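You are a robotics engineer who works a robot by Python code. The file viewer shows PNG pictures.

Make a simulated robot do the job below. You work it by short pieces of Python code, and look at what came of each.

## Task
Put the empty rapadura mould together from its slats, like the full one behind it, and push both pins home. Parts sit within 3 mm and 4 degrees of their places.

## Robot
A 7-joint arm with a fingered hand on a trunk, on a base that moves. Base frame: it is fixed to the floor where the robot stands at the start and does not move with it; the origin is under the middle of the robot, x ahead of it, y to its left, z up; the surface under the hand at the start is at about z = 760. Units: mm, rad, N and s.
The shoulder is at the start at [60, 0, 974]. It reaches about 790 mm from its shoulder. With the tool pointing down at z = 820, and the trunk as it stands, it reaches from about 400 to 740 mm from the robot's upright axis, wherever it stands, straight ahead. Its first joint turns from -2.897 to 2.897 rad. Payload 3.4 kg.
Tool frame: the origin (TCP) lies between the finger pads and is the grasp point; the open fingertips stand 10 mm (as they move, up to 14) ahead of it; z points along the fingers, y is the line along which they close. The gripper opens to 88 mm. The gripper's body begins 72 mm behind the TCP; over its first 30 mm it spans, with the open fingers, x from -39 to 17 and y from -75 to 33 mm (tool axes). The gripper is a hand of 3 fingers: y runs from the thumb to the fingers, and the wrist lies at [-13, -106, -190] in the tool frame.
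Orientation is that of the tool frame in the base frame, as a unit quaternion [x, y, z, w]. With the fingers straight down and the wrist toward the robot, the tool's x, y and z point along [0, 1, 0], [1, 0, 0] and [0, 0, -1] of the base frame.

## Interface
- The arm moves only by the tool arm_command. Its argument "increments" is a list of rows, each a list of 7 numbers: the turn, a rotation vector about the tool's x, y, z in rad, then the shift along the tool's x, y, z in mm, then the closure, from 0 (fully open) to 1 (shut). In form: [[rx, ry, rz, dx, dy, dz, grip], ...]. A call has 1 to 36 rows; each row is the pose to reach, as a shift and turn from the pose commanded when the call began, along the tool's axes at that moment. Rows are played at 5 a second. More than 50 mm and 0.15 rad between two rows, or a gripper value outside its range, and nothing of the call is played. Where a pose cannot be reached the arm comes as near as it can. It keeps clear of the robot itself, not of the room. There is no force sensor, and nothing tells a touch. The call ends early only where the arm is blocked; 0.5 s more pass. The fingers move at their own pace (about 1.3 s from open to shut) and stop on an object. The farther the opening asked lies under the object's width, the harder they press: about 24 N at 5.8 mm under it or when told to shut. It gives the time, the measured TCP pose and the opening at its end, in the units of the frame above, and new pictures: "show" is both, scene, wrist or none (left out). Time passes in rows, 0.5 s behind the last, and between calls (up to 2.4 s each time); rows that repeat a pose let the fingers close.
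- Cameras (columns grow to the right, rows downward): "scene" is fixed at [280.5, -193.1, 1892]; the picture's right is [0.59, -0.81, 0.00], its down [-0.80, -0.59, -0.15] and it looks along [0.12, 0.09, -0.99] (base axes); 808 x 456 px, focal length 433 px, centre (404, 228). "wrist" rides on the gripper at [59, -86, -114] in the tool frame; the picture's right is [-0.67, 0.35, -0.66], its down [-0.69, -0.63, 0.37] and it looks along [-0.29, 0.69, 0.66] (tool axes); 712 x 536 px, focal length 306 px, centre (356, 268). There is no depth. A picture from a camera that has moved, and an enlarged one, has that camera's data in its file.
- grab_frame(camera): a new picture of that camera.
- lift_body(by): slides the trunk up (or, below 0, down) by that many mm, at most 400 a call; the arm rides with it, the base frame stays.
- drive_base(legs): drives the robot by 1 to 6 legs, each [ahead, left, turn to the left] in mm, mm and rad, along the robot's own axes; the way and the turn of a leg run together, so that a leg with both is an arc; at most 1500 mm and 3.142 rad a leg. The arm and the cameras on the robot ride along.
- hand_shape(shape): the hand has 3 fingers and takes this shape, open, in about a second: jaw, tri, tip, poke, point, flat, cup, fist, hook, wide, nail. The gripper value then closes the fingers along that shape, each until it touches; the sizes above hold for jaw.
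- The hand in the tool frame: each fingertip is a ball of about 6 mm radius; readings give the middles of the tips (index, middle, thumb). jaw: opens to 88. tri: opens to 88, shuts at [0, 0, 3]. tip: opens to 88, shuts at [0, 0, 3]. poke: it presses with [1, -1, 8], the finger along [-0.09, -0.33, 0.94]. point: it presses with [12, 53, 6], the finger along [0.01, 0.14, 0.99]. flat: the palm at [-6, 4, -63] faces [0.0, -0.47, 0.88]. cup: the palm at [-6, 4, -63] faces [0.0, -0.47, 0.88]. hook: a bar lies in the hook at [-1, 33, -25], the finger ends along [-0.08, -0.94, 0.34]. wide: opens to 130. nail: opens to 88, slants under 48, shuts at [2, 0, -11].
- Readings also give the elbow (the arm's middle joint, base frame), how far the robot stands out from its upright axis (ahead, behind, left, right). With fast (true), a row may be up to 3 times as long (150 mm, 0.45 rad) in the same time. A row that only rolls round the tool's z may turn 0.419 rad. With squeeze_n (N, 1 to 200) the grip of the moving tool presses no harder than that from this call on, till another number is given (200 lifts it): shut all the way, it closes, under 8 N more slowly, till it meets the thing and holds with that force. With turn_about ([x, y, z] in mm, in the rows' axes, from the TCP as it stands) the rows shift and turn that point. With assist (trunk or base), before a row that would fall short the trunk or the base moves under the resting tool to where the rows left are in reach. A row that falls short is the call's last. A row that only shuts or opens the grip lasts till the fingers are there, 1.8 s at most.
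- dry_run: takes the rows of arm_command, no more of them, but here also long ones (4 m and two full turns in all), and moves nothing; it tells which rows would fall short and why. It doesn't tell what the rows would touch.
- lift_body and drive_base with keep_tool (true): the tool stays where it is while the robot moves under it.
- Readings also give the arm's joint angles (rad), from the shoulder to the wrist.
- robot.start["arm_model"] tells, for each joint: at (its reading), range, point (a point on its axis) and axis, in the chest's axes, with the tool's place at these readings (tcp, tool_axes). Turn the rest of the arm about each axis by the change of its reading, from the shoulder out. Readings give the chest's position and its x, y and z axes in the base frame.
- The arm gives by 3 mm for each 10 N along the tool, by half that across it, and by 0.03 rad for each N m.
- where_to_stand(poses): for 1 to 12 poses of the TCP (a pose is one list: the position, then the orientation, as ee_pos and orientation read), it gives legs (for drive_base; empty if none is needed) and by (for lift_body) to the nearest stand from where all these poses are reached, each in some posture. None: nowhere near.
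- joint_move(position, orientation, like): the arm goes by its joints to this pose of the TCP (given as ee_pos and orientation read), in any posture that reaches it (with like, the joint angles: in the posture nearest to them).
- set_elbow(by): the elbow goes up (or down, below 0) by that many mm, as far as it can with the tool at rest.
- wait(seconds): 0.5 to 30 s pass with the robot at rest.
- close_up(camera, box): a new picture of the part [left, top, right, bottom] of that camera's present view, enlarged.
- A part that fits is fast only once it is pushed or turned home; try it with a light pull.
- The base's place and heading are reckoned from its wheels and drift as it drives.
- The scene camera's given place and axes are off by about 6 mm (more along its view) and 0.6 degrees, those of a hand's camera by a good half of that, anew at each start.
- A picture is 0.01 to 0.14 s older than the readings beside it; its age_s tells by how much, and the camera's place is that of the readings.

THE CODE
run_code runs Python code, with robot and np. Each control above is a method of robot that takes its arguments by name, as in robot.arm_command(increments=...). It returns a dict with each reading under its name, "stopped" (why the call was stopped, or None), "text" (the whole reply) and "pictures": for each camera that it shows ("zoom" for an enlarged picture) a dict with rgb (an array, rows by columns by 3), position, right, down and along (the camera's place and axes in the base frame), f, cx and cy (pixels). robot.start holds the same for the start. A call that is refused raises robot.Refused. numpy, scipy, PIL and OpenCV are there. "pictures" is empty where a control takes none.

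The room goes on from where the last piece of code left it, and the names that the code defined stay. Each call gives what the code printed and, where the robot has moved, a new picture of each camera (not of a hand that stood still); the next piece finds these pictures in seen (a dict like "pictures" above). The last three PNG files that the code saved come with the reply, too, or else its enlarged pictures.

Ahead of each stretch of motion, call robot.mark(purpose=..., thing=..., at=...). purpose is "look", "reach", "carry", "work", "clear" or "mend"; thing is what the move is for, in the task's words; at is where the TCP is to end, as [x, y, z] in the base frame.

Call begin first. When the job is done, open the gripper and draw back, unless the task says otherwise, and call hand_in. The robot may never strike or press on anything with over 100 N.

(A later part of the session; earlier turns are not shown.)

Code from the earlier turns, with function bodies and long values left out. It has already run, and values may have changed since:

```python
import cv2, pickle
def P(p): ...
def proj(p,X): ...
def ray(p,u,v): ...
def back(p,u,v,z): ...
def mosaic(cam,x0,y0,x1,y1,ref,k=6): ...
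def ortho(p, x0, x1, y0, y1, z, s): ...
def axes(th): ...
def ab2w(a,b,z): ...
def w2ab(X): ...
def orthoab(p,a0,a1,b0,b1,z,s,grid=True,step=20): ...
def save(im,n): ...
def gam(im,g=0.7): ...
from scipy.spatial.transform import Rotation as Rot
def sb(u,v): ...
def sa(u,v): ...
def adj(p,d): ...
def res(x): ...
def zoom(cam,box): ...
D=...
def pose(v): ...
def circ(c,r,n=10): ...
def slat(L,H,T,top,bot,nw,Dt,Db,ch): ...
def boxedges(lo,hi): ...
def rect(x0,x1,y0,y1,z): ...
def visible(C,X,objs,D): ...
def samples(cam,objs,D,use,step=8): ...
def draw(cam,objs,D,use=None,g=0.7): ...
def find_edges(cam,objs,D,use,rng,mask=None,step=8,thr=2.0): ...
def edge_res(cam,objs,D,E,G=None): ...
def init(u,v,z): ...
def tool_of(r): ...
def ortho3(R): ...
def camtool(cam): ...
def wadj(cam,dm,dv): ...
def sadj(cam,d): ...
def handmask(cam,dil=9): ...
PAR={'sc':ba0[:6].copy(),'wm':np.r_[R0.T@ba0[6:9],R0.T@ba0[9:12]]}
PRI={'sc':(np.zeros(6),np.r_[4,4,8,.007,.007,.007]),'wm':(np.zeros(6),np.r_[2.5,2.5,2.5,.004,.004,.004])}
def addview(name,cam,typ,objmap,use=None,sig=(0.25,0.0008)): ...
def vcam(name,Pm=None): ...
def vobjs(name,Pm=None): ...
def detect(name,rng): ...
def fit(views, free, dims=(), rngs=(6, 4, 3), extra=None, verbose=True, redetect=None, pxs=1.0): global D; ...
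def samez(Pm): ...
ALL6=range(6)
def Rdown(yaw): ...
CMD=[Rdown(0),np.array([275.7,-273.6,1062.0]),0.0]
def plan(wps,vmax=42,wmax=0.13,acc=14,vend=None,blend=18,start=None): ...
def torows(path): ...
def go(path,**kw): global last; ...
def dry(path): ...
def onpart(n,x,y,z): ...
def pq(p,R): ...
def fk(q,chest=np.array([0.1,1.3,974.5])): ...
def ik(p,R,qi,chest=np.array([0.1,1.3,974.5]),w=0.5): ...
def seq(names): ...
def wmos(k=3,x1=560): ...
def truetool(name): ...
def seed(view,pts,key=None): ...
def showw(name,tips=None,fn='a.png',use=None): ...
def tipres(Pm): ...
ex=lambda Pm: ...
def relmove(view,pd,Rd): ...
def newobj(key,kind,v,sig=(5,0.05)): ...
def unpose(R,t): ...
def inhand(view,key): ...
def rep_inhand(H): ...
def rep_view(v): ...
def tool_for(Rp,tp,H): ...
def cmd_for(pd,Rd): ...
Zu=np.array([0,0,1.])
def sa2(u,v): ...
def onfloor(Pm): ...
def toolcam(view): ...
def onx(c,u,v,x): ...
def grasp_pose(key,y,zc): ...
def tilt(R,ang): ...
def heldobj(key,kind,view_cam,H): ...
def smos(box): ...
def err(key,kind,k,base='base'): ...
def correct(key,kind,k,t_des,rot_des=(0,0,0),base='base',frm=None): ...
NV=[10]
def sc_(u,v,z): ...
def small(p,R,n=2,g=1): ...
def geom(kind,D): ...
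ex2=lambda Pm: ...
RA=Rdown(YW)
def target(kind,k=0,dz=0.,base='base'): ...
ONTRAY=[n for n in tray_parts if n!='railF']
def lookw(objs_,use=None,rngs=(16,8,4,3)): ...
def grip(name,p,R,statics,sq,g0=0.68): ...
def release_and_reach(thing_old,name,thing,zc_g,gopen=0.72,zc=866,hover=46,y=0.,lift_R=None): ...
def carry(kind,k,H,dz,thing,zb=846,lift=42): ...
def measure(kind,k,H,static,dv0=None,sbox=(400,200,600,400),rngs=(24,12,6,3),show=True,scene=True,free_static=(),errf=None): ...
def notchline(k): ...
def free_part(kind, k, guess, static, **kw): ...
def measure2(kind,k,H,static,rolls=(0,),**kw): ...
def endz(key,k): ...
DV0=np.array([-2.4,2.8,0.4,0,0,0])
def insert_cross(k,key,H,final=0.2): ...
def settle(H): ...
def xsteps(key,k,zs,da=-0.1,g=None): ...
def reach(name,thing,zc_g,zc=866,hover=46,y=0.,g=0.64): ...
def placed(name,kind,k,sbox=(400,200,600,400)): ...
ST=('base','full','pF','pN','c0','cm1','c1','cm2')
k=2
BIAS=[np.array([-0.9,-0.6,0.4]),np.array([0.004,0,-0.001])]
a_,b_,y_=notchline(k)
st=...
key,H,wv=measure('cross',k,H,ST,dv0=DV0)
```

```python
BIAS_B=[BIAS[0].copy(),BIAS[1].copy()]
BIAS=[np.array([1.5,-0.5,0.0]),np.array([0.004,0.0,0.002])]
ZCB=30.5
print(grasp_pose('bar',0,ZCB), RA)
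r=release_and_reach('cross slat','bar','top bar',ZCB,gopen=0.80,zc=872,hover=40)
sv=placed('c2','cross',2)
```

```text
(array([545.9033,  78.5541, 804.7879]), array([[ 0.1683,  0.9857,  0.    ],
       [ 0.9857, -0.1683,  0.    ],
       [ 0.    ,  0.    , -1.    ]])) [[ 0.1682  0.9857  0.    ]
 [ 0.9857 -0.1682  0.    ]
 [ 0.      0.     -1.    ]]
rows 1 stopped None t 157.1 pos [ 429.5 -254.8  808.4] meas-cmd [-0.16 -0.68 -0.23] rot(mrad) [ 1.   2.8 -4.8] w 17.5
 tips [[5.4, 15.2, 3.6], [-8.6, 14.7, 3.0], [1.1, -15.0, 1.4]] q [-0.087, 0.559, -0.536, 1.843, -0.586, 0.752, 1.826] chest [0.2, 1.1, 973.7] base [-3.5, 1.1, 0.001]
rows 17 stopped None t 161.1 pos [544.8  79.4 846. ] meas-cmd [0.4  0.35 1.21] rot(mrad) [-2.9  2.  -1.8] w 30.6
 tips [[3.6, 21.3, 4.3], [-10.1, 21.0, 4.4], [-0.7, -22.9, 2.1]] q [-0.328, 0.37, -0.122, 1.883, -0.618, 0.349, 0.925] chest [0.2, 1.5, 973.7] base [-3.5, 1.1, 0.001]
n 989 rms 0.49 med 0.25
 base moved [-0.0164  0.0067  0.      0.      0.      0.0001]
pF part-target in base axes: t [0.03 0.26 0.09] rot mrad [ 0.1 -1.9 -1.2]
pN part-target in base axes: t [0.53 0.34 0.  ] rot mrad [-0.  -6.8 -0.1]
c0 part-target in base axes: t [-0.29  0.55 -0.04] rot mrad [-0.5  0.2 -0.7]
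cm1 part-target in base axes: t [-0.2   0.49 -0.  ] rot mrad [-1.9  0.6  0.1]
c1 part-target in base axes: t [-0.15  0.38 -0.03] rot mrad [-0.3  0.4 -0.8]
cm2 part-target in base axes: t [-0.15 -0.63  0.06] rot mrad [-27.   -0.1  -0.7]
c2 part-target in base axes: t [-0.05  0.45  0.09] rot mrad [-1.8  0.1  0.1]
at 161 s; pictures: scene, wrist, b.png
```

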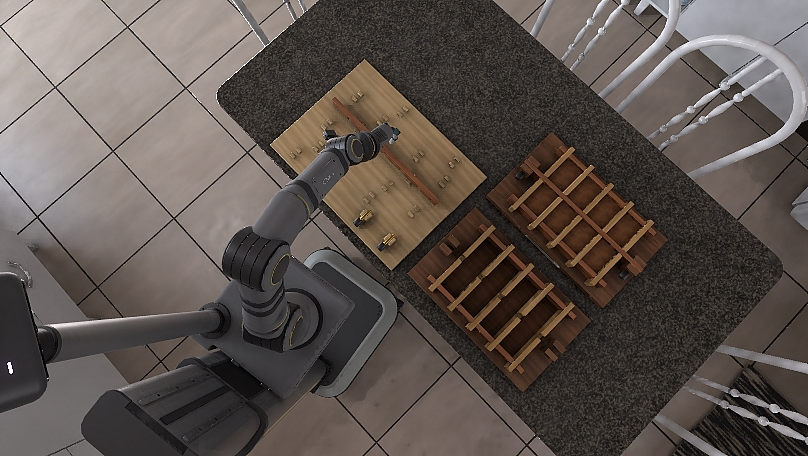

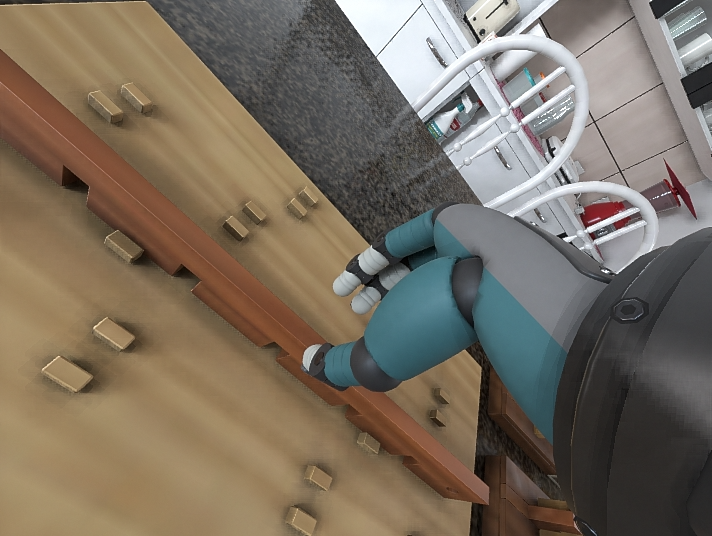

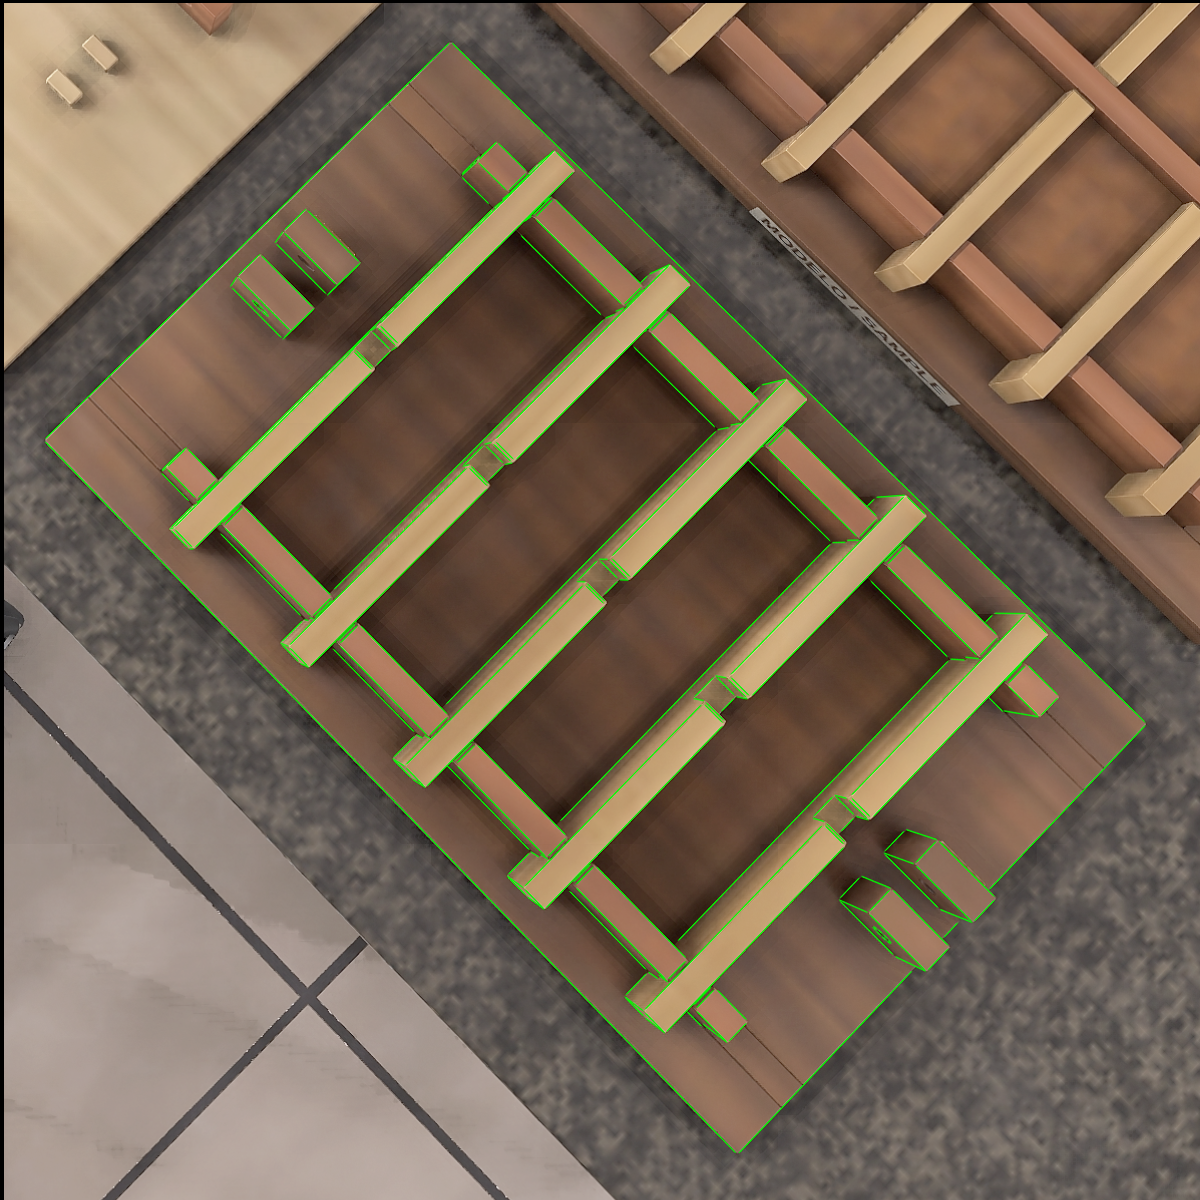

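```python
wv=lookw(['bar'])
save(cv2.resize(draw(vcam(wv),vobjs(wv),D),None,fx=0.7,fy=0.7,interpolation=cv2.INTER_AREA),'a.png')
print(PAR['bar'], fit.sd)
p,R=relmove(wv,*grasp_pose('bar',0,ZCB)); print(p,R,CMD)
```

```text
n 146 rms 0.41 med 0.21
 view w73 dv [-0.4788  0.4385  0.0544 -0.0005 -0.0023 -0.0012] true-cmd [ 0.66  0.03 -0.09] [-5.4  2.1 -2.3]
[545.9033  78.5541 771.7879   0.       0.      -0.1691] {'v_w73': array([0.1036, 0.1036, 0.1207, 0.0008, 0.0012, 0.0004])}
[545.2393  78.5217 804.8783] [[ 0.1661  0.9861  0.0021]
 [ 0.9861 -0.1661  0.0054]
 [ 0.0057  0.0012 -1.    ]] [array([[ 0.1703,  0.9854, -0.    ],
       [ 0.9854, -0.1703, -0.004 ],
       [-0.0039,  0.0007, -1.    ]]), array([544.4033,  79.0541, 844.7879]), 0.64]
at 161 s; pictures: a.png
```

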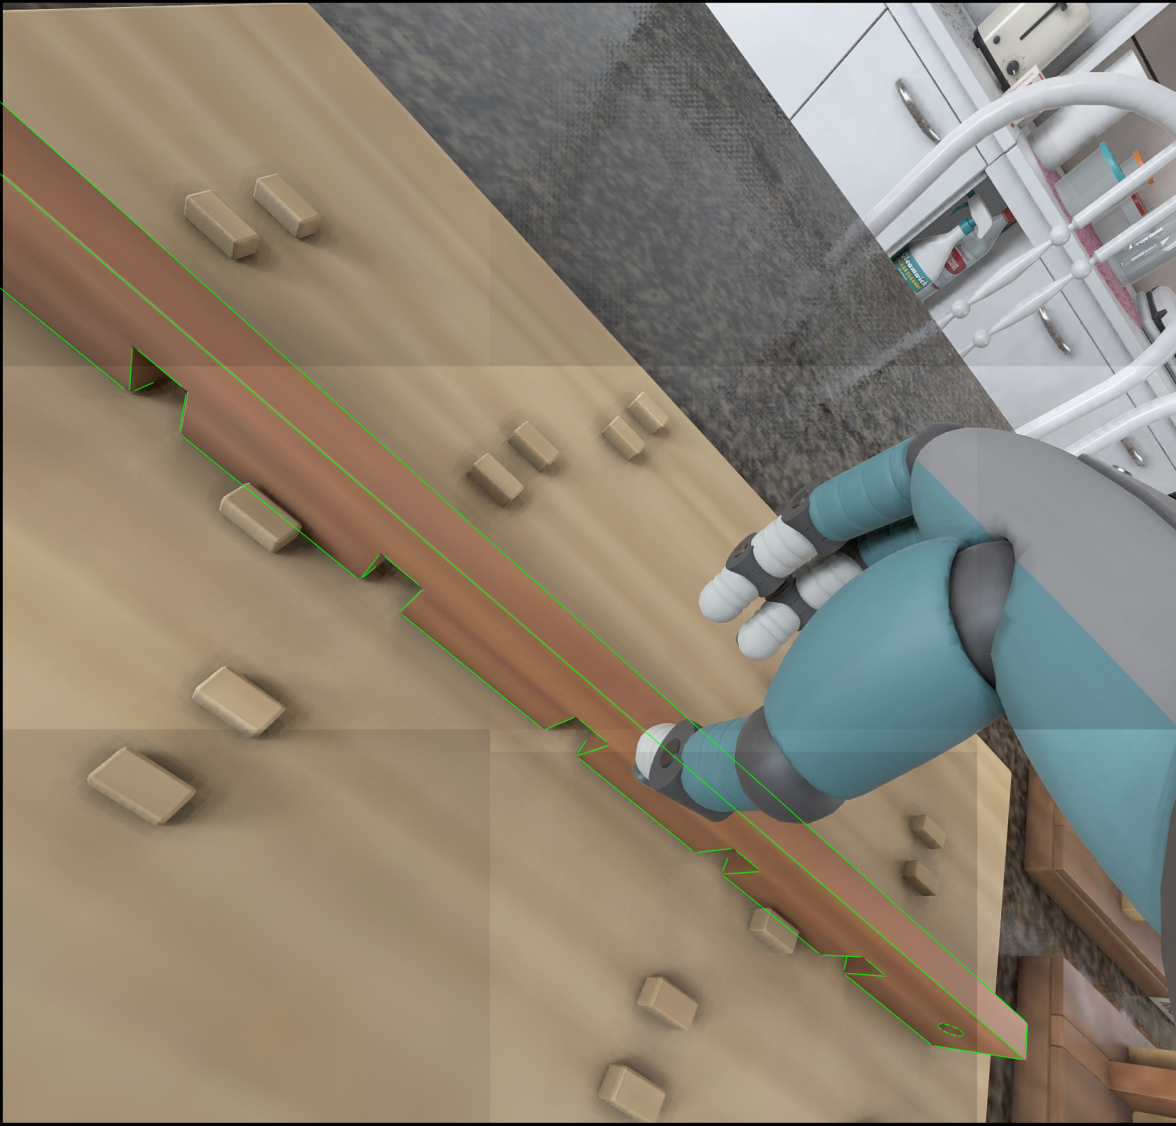

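```python
ZCB=30.0
p,R=relmove(wv,*grasp_pose('bar',0.8,ZCB))
robot.mark(purpose='reach',thing='top bar',at=[float(x) for x in p])
ONTRAY.remove('bar'); H=grip('bar',p,R,[],11)
```

```text
rows 5 stopped None t 163.8 pos [547.3  79.5 804. ] meas-cmd [ 1.93  0.19 -0.38] rot(mrad) [-4.1  0.6 -1.7] w 9.0
 tips [[4.6, 6.9, 3.1], [-9.0, 7.3, 3.3], [-0.4, -13.7, 2.3]] q [-0.4, 0.471, -0.213, 1.904, -0.689, 0.223, 1.037] chest [0.4, 1.5, 973.7] base [-3.5, 1.1, 0.001]
n 143 rms 0.43 med 0.2
 moved by [-0.8274  0.5639  0.2546  0.0013 -0.0629  0.0014]
 view w74 dv [ 0.0123 -0.0081 -0.0034  0.      0.     -0.    ] true-cmd [ 0.93  0.3  -1.48] [-2.5  5.2  2.9]
 in hand: t [-0.76 -1.02 30.86] rot(mrad, tool axes) [-66.4  -1.2   3.7]
at 164 s; pictures: scene, wrist, a.png
```

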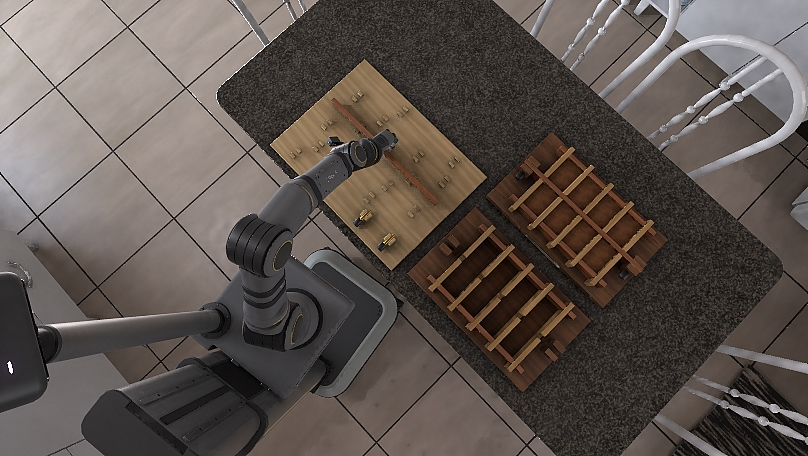

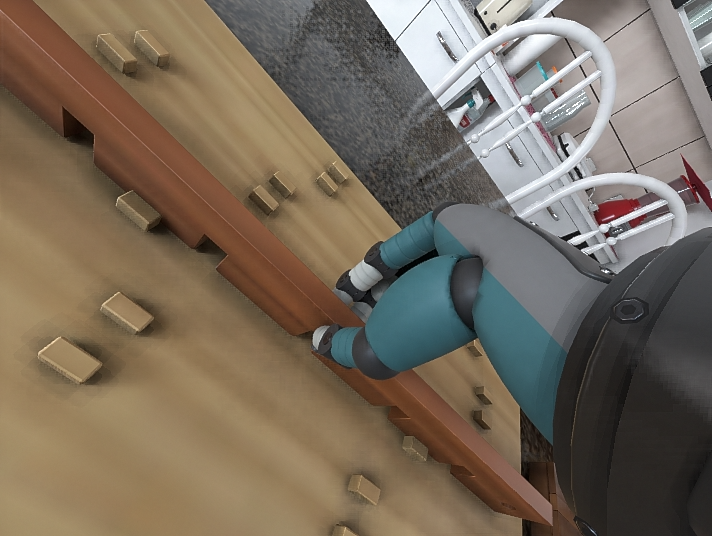

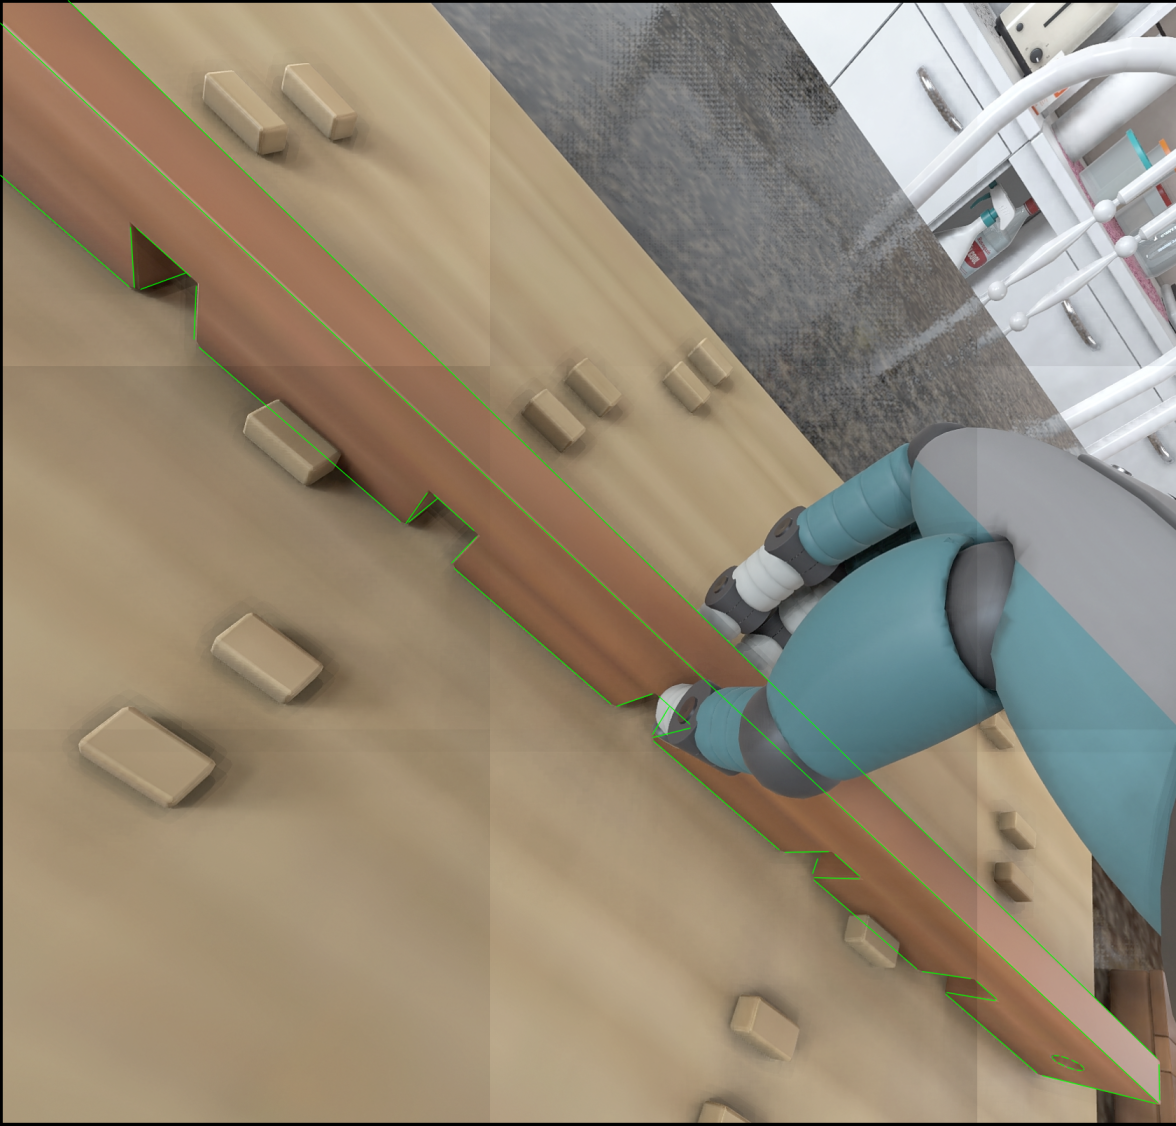

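```python
H0=H
H=(Rot.from_rotvec([0.060,0.0,0.0]).as_matrix()@H0[0],np.array([-0.76,-2.3,31.0])); rep_inhand(H)
ST=('base','full','pF','pN','c0','cm1','c1','cm2','c2')
BIAS=[np.array([-0.5,-0.6,0.4]),np.array([0.0,0,0.0])]
r=carry('bar',0,H,54,'top bar',zb=852,lift=36)
key,H,wv=measure('bar',0,H,ST,dv0=None,show=2)
```

```text
in hand: t [-0.76 -2.3  31.  ] rot(mrad, tool axes) [-6.4 -1.3  3.6]
rows 19 stopped None t 168.0 pos [ 410.1 -383.3  869.9] meas-cmd [0.19 0.43 1.07] rot(mrad) [-2.1 -3.3 -0.5] w 7.1
 tips [[3.6, 7.3, 3.2], [-9.2, 6.8, 3.2], [1.1, -12.2, 2.2]] q [1.065, 0.538, 0.087, 1.538, 0.656, 0.719, -1.26] chest [0.1, 0.6, 973.7] base [-3.5, 1.1, 0.001]
n 836 rms 0.56 med 0.36
 part-target in base axes: t [ 0.47 -2.93 57.96] rot mrad [ 49.9 -20.5  13.8]
n 894 rms 0.59 med 0.38
 part-target in base axes: t [ 0.41 -2.91 57.84] rot mrad [ 50.2 -14.7  13.9]
 view w75 dv [ 0.0969 -0.5017  0.7903  0.0009  0.0008 -0.    ] true-cmd [ 0.74 -0.27  1.03] [-1.6  1.  -0.9]
 in hand: t [-4.15 -3.07 27.8 ] rot(mrad, tool axes) [-21.9  50.6 -11.3]
at 168 s; pictures: scene, wrist, a.png, b.png
```

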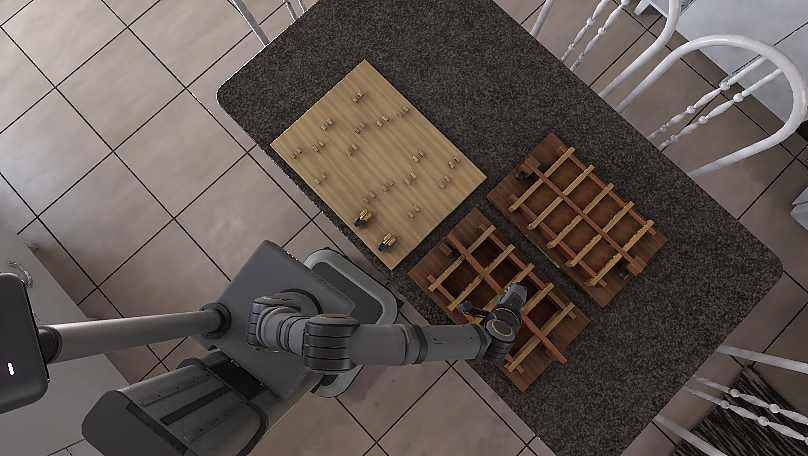

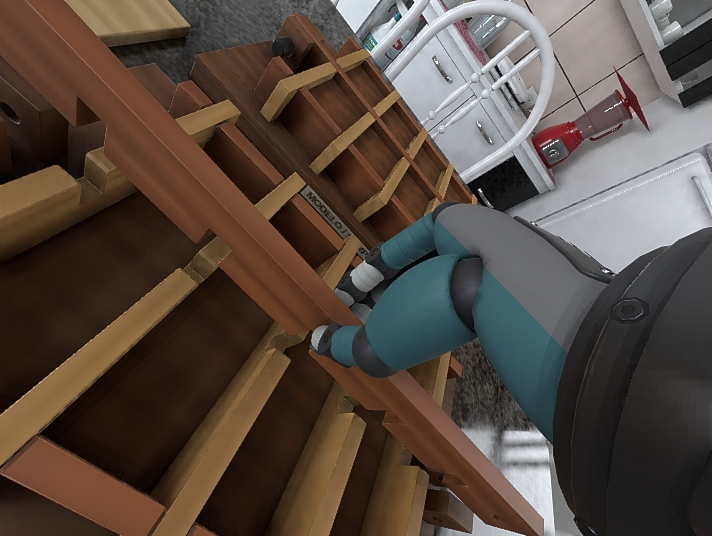

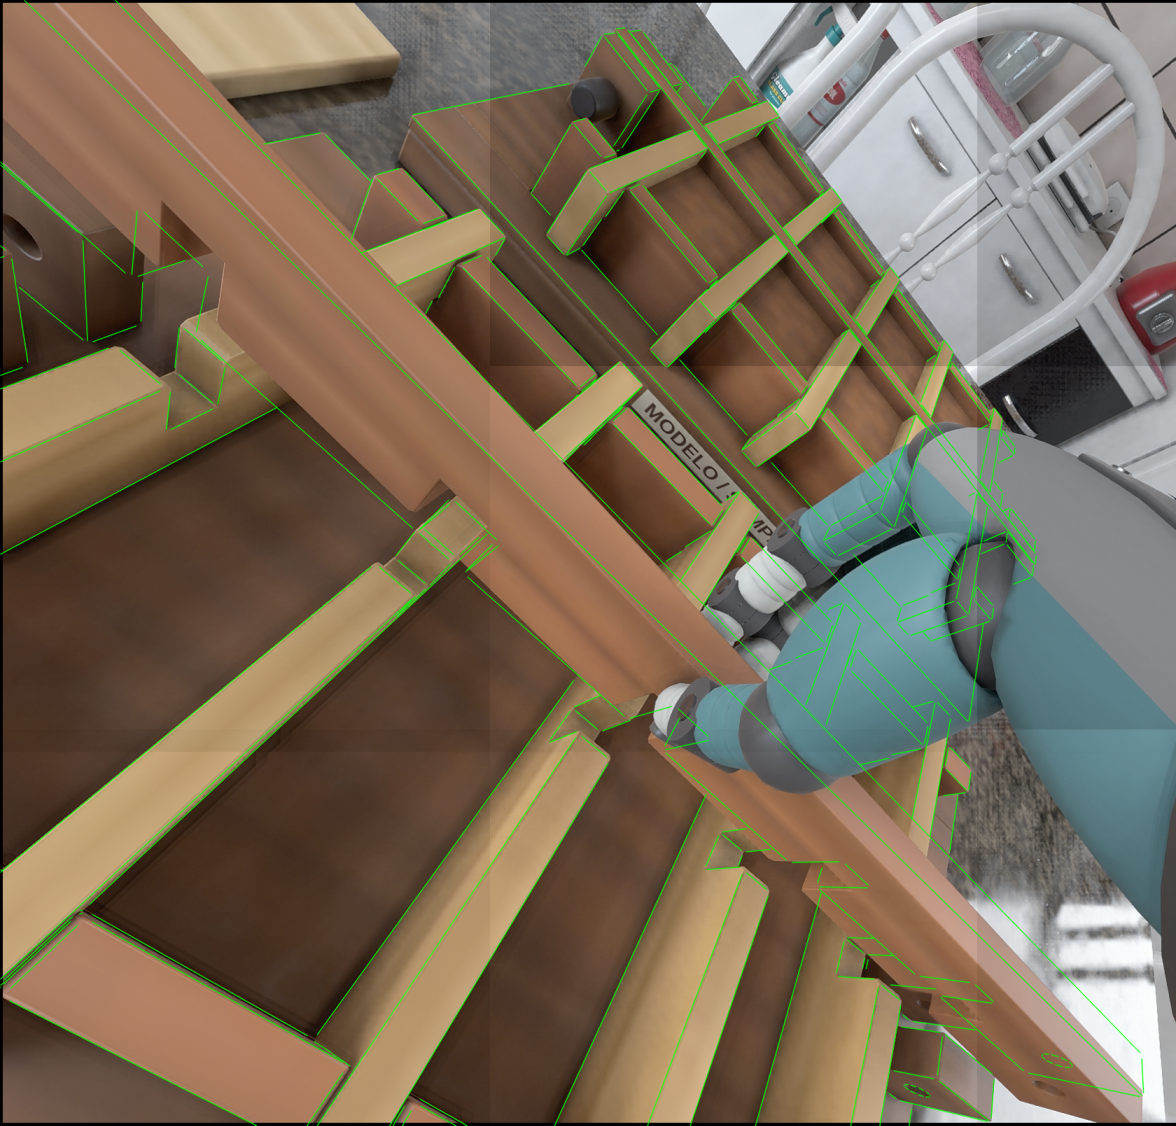

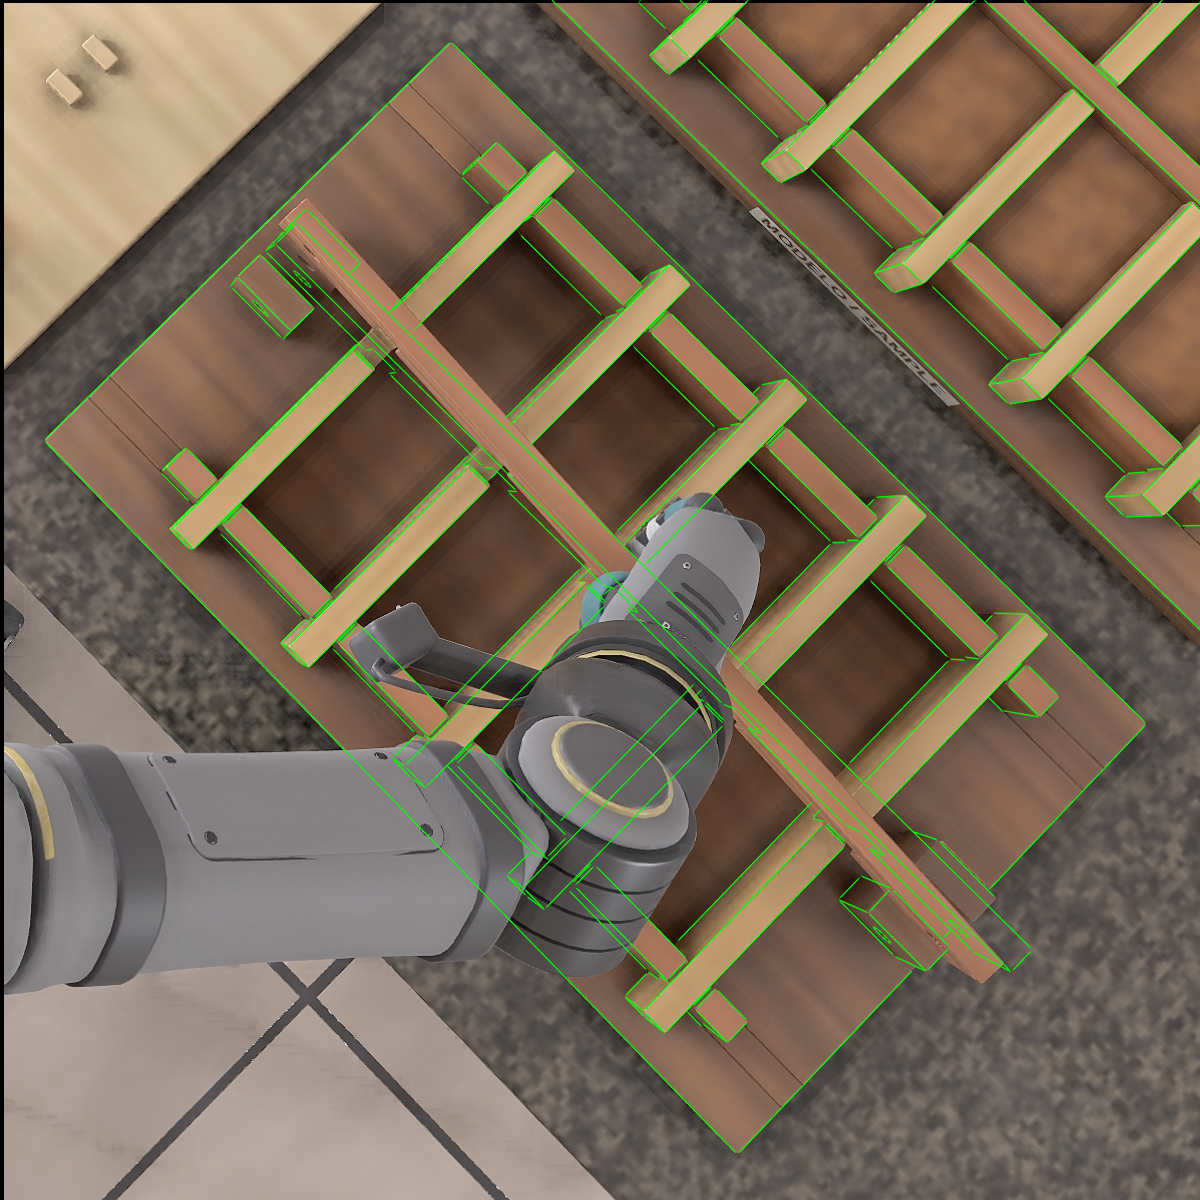

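```python
xf=-D['T']/2
pts=[((xf,140.6,20),(161,202)),((xf,127.4,20),(224,262)),((xf,127.4,1),(219,320)),((xf,73.6,20),(441,481)),((xf,73.6,0),(412,510)),((xf,-180,20),(1048,1088)),((xf,-198,0),(1022,1100))]
seed(wv,[(key,p_,np.array(u)/0.7) for p_,u in pts],key=key)
PRI[key]=(PAR[key].copy(),PRI[key][1])
sv=f's{NV[0]}_'
fit([wv],{key:ALL6},rngs=(8,4,3)); err(key,'bar',0)
fit([wv,sv],{key:ALL6,'v_'+wv:ALL6},rngs=(5,3)); err(key,'bar',0)
rep_view(wv); H=inhand(wv,key); rep_inhand(H)
save(cv2.resize(draw(vcam(wv),vobjs(wv),D),None,fx=0.7,fy=0.7,interpolation=cv2.INTER_AREA),'a.png')
save(draw(vcam(sv),vobjs(sv),D),'b.png')
```

```text
[ 409.629  -383.9674  838.4143    0.0242   -0.0777   -0.2143] [ 1.8 -0.4 -1.   1.1 -1.5 -0.6 -2.1 -3.   2.9  3.3  2.5  1.3 -2.8 -1.4]
n 924 rms 0.54 med 0.36
 part-target in base axes: t [ 1.83  0.84 54.32] rot mrad [ 26.2 -46.2 -43.3]
n 1080 rms 0.55 med 0.34
 part-target in base axes: t [ 1.7   1.   54.59] rot mrad [ 24.2 -48.7 -44.7]
 view w75 dv [ 0.0799 -0.5027  0.7651  0.001   0.0006 -0.    ] true-cmd [ 0.73 -0.27  1.  ] [-1.6  0.9 -0.9]
 in hand: t [-0.23 -1.73 31.01] rot(mrad, tool axes) [-55.7  24.7  47.3]
at 168 s; pictures: a.png, b.png
```

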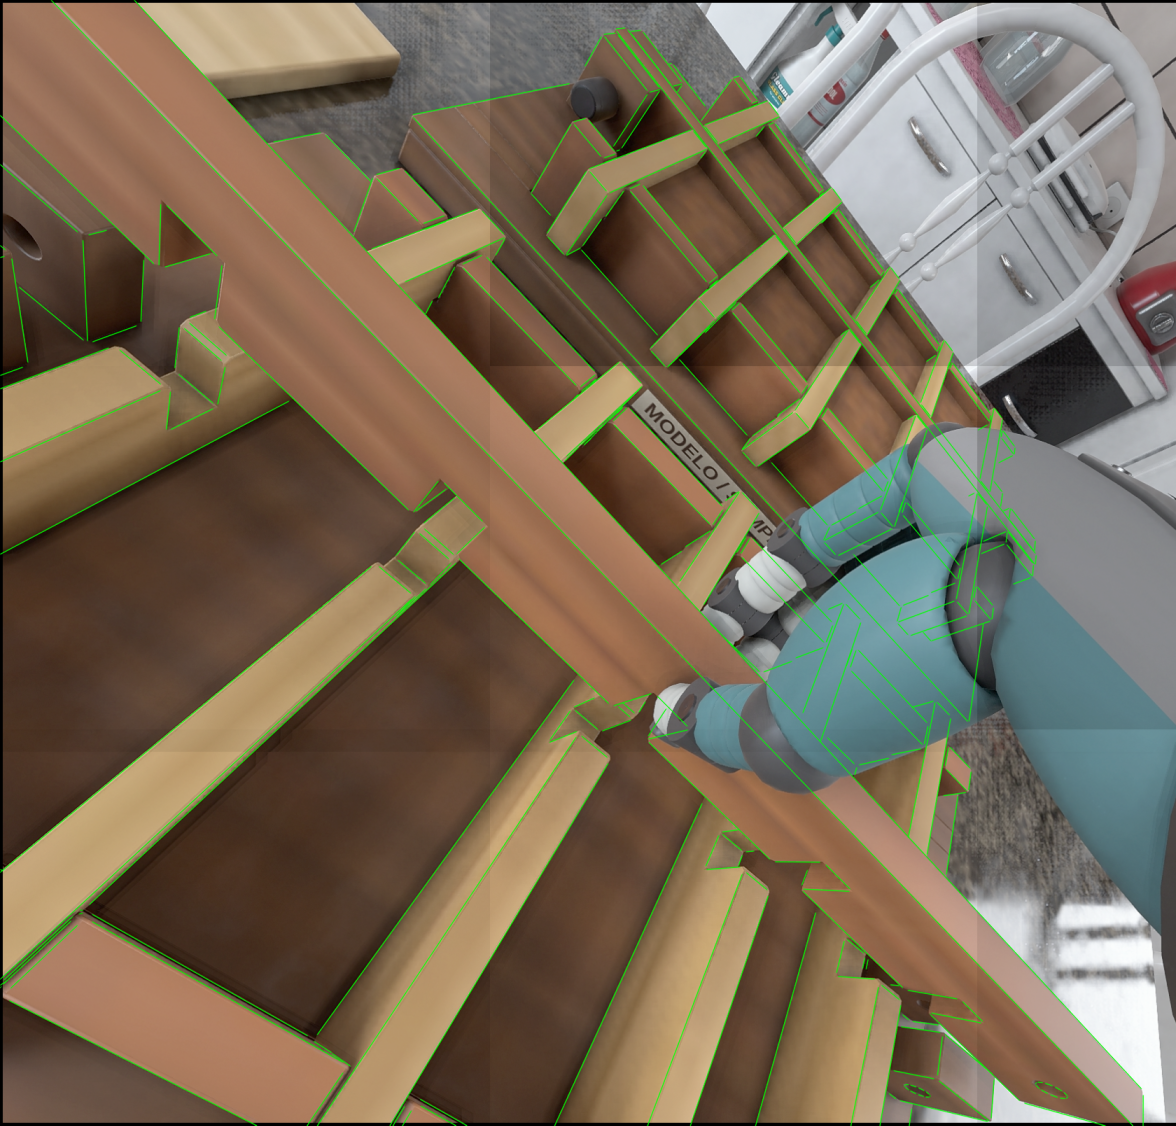

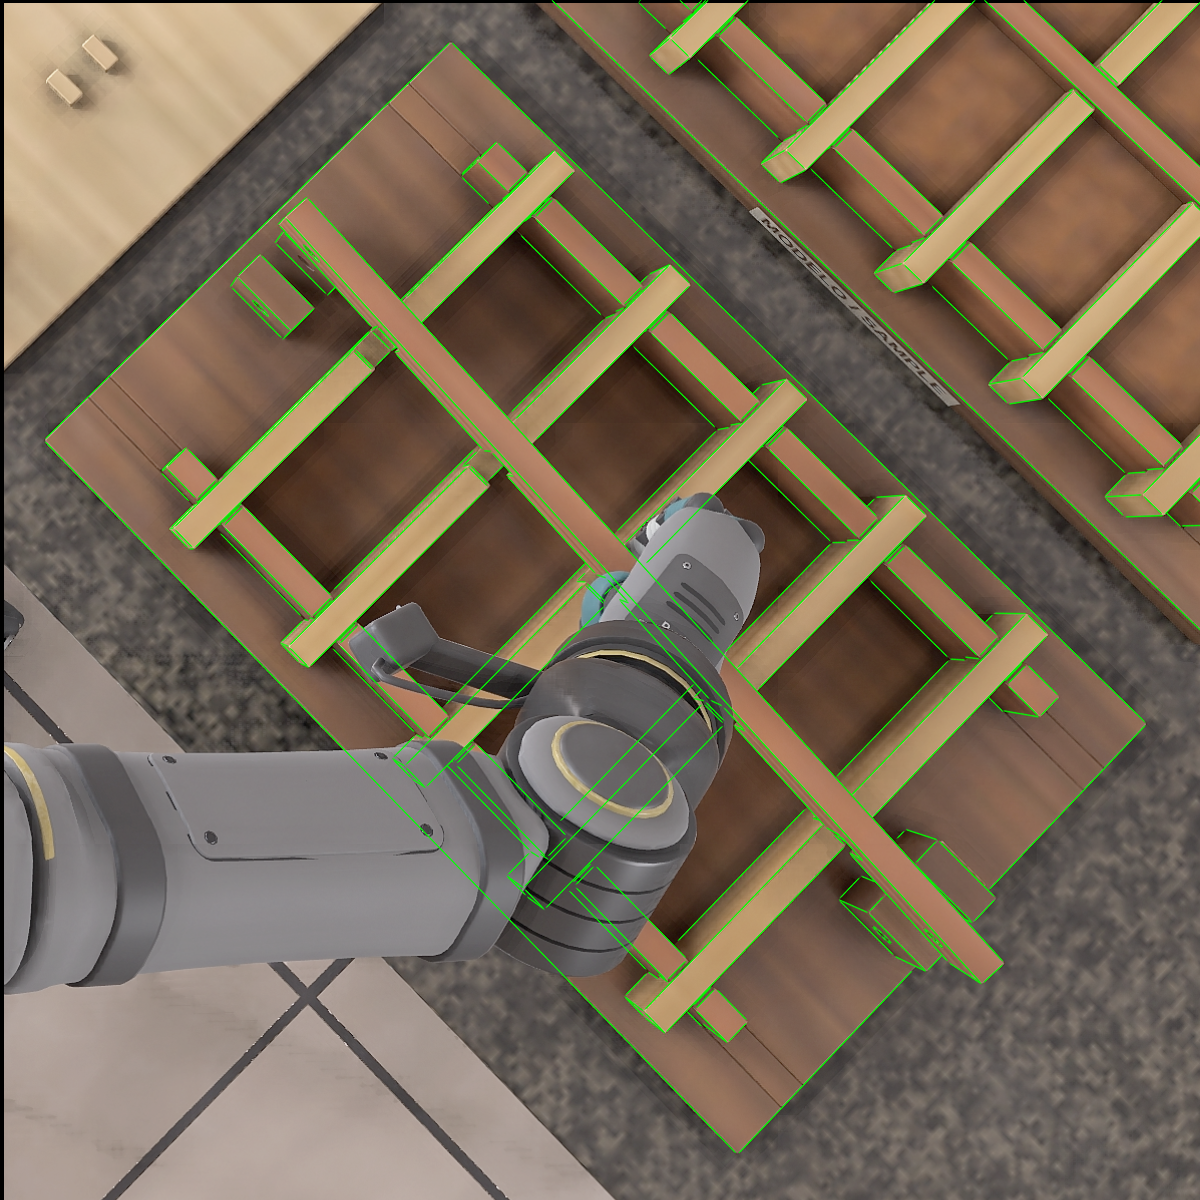

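```python
def endbar(key):
    Rp,tp=pose(PAR[key]); Rd,td=target('bar',0); Rb=pose(PAR['base'])[0]
    out=[Rb.T@(Rp@np.array([0,y,0])+tp-td)-np.array([0,y,0]) for y in (180,0,-180)]
    top=Rb.T@(Rp@np.array([0,0,20.])+tp-td)
    print(' left (a,b,z)',out[0].round(2),' mid',out[1].round(2),' right',out[2].round(2),' notch top',top.round(2)); return np.array(out)
def bsteps(key,zs,a=-0.05,b=0.4,rot=(0,0,0)):
    return [correct(key,'bar',0,(a,b,z),rot)+(1.0,) for z in zs]
st=bsteps(key,[50,46,43.5])
robot.mark(purpose='carry',thing='top bar',at=[float(x) for x in st[-1][0]-27*Zu])
r=go(small(st[0][0],st[0][1],3)+st[1:])
key,H,wv=measure('bar',0,H,ST,dv0=None,show=2); endbar(key)
```

```text
rows 5 stopped None t 169.4 pos [ 408.8 -385.6  858.1] meas-cmd [-0.82 -2.13  0.47] rot(mrad) [-1.6 -0.2  0.4] w 7.1
 tips [[3.6, 7.3, 3.2], [-9.2, 6.8, 3.2], [1.1, -12.2, 2.2]] q [1.033, 0.572, 0.068, 1.504, 0.595, 0.738, -1.253] chest [0.0, 0.2, 974.2] base [-3.5, 1.1, 0.001]
n 914 rms 0.53 med 0.32
 part-target in base axes: t [-0.27  0.34 42.66] rot mrad [4.7 5.8 1.2]
n 1082 rms 0.52 med 0.3
 part-target in base axes: t [-0.36  0.33 42.87] rot mrad [5.1 3.3 1.6]
 view w76 dv [ 0.1462 -0.0105  0.9303  0.0002  0.001  -0.0002] true-cmd [ 0.48 -0.42  0.46] [-0.9  3.3  1.3]
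 in hand: t [-0.07 -1.67 31.14] rot(mrad, tool axes) [-55.2  29.5  47.7]
 left (a,b,z) [-0.64  0.33 43.79]  mid [-0.36  0.33 42.87]  right [-0.08  0.33 41.95]  notch top [-0.29  0.23 62.87]
at 169 s; pictures: scene, wrist, a.png, b.png
```

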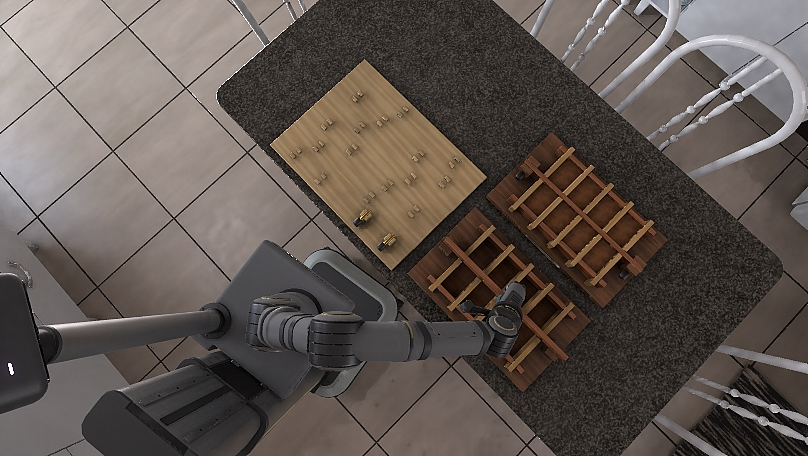

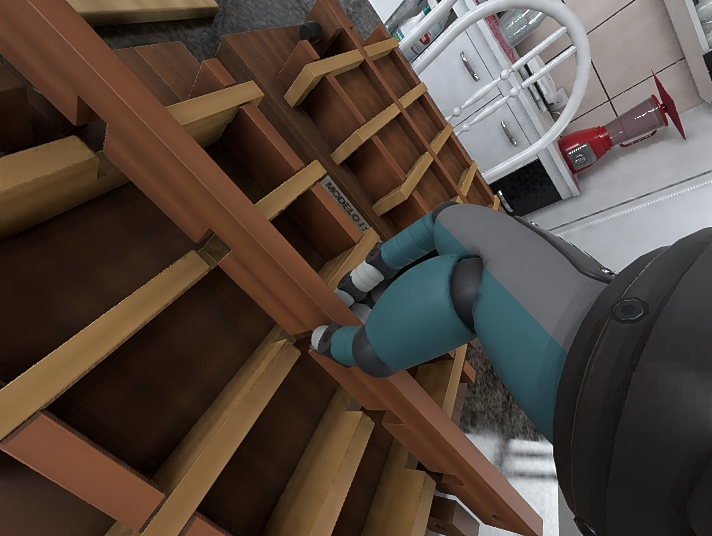

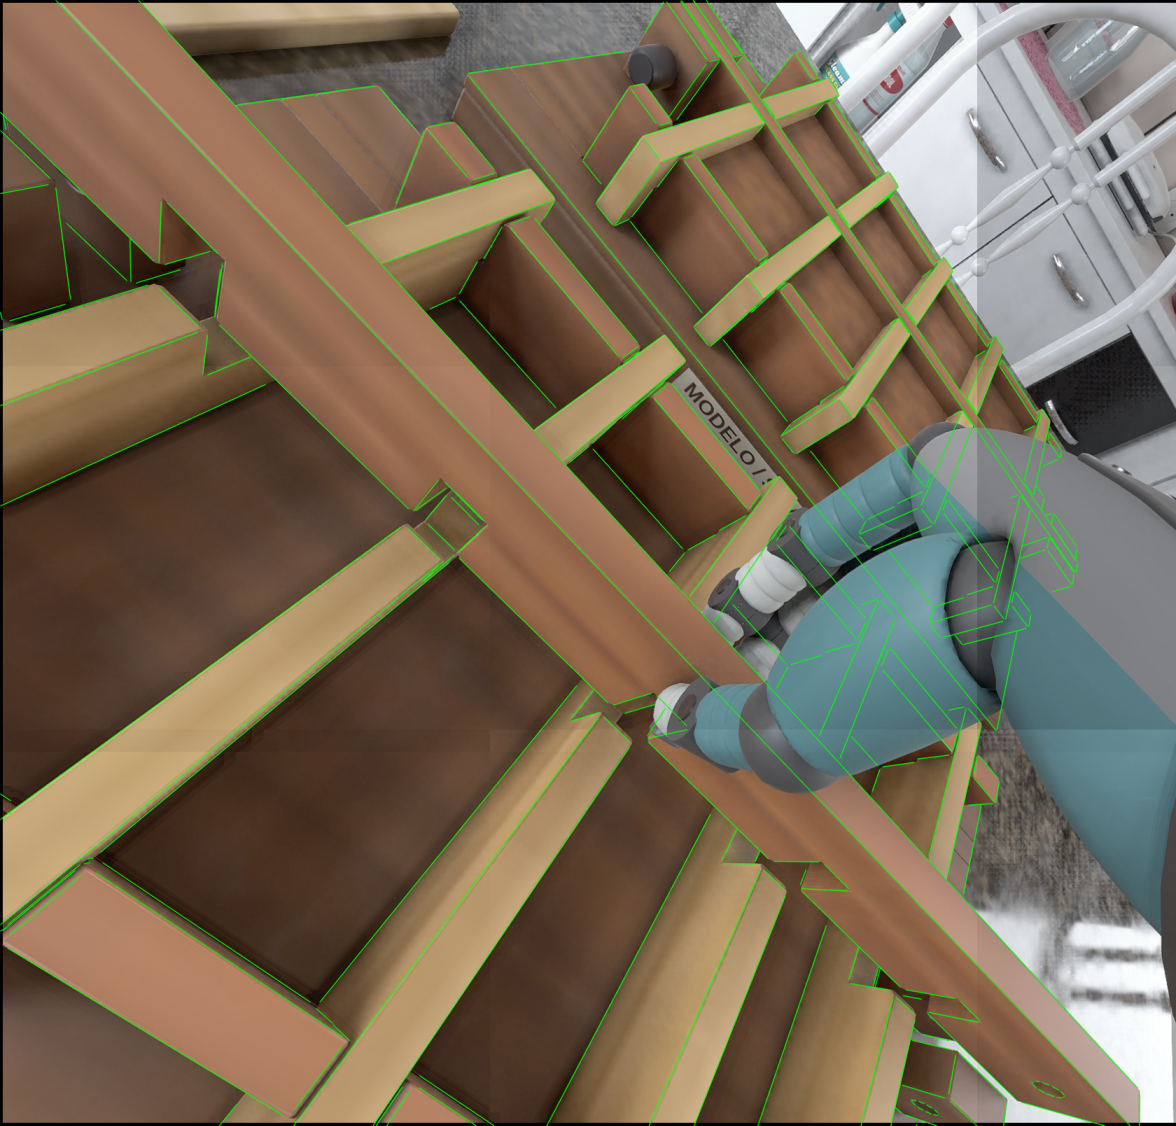

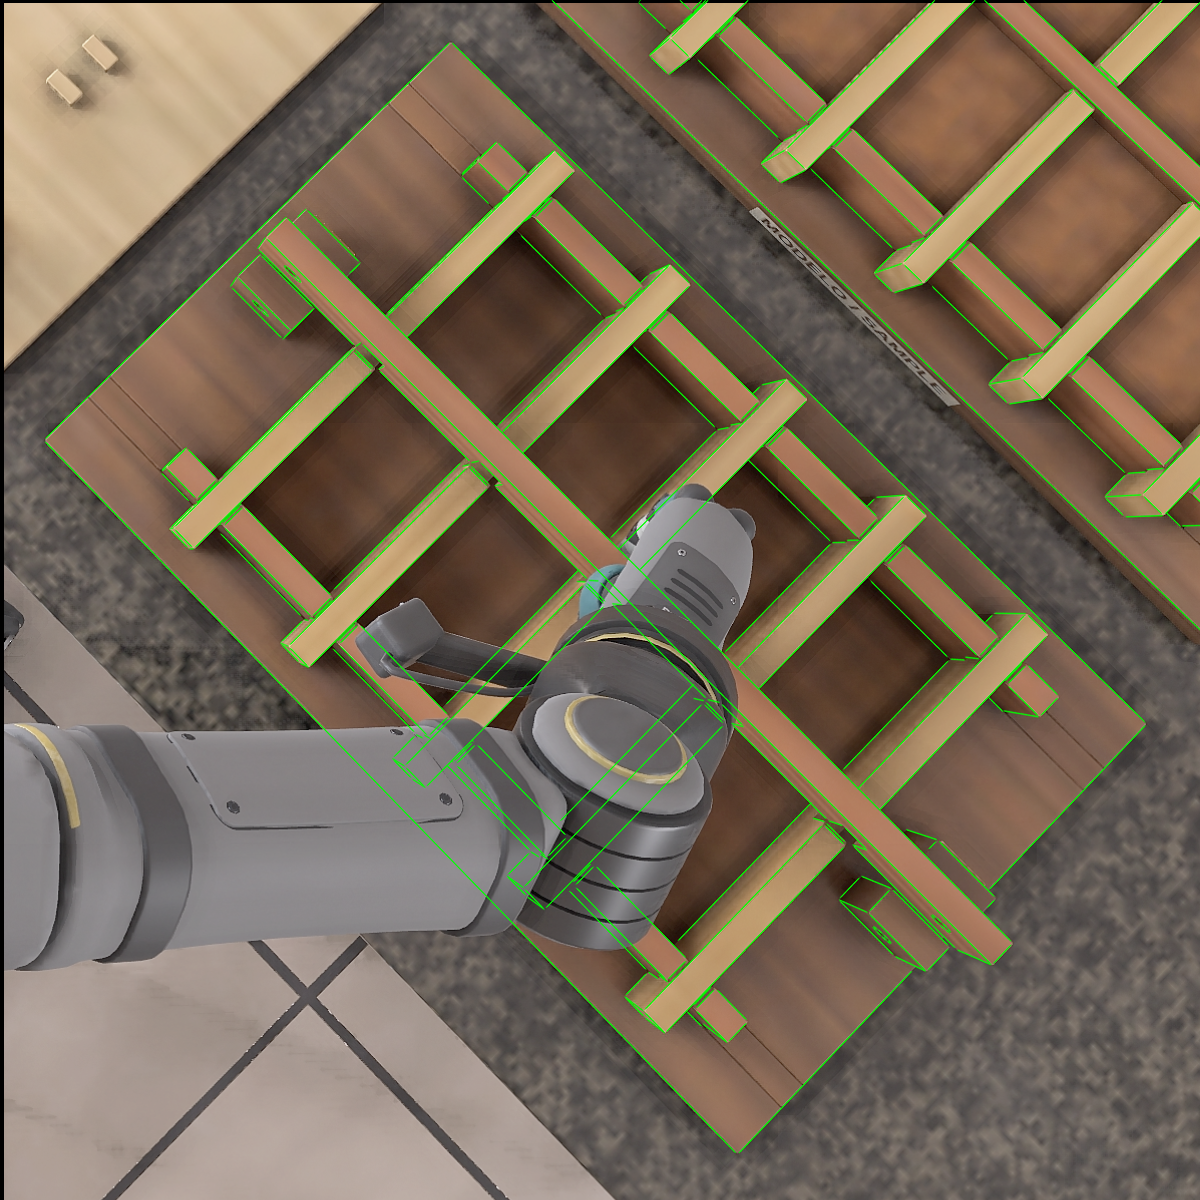

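```python
st=bsteps(key,[41,38.5,36,34],a=-0.05,b=0.4,rot=(1,0,0.5))
r=go(st)
key,H,wv=measure('bar',0,H,ST,dv0=None,show=1); endbar(key)
```

```text
rows 4 stopped None t 170.8 pos [ 409.3 -383.6  849.5] meas-cmd [-0.56 -0.29  0.73] rot(mrad) [3.  2.4 1.5] w 7.0
 tips [[5.0, 8.3, 4.2], [-9.2, 7.0, 4.9], [1.1, -12.2, 2.2]] q [1.037, 0.585, 0.075, 1.518, 0.606, 0.716, -1.271] chest [0.0, 0.3, 974.2] base [-3.5, 1.1, 0.001]
n 851 rms 0.53 med 0.32
 part-target in base axes: t [-0.42  1.26 33.61] rot mrad [-0.9 23.7  0.7]
n 1005 rms 0.53 med 0.3
 part-target in base axes: t [-0.56  1.29 33.91] rot mrad [-1.6 20.8  0.2]
 view w77 dv [ 0.5323 -0.0444  1.0024  0.0012 -0.0002 -0.001 ] true-cmd [0.39 0.35 0.47] [3.2 5.2 1.9]
 in hand: t [-0.01 -1.89 31.25] rot(mrad, tool axes) [-36.7  23.6  48.5]
 left (a,b,z) [-0.6   1.29 33.63]  mid [-0.56  1.29 33.91]  right [-0.53  1.29 34.2 ]  notch top [-0.15  1.33 53.91]
at 171 s; pictures: scene, wrist, a.png
```

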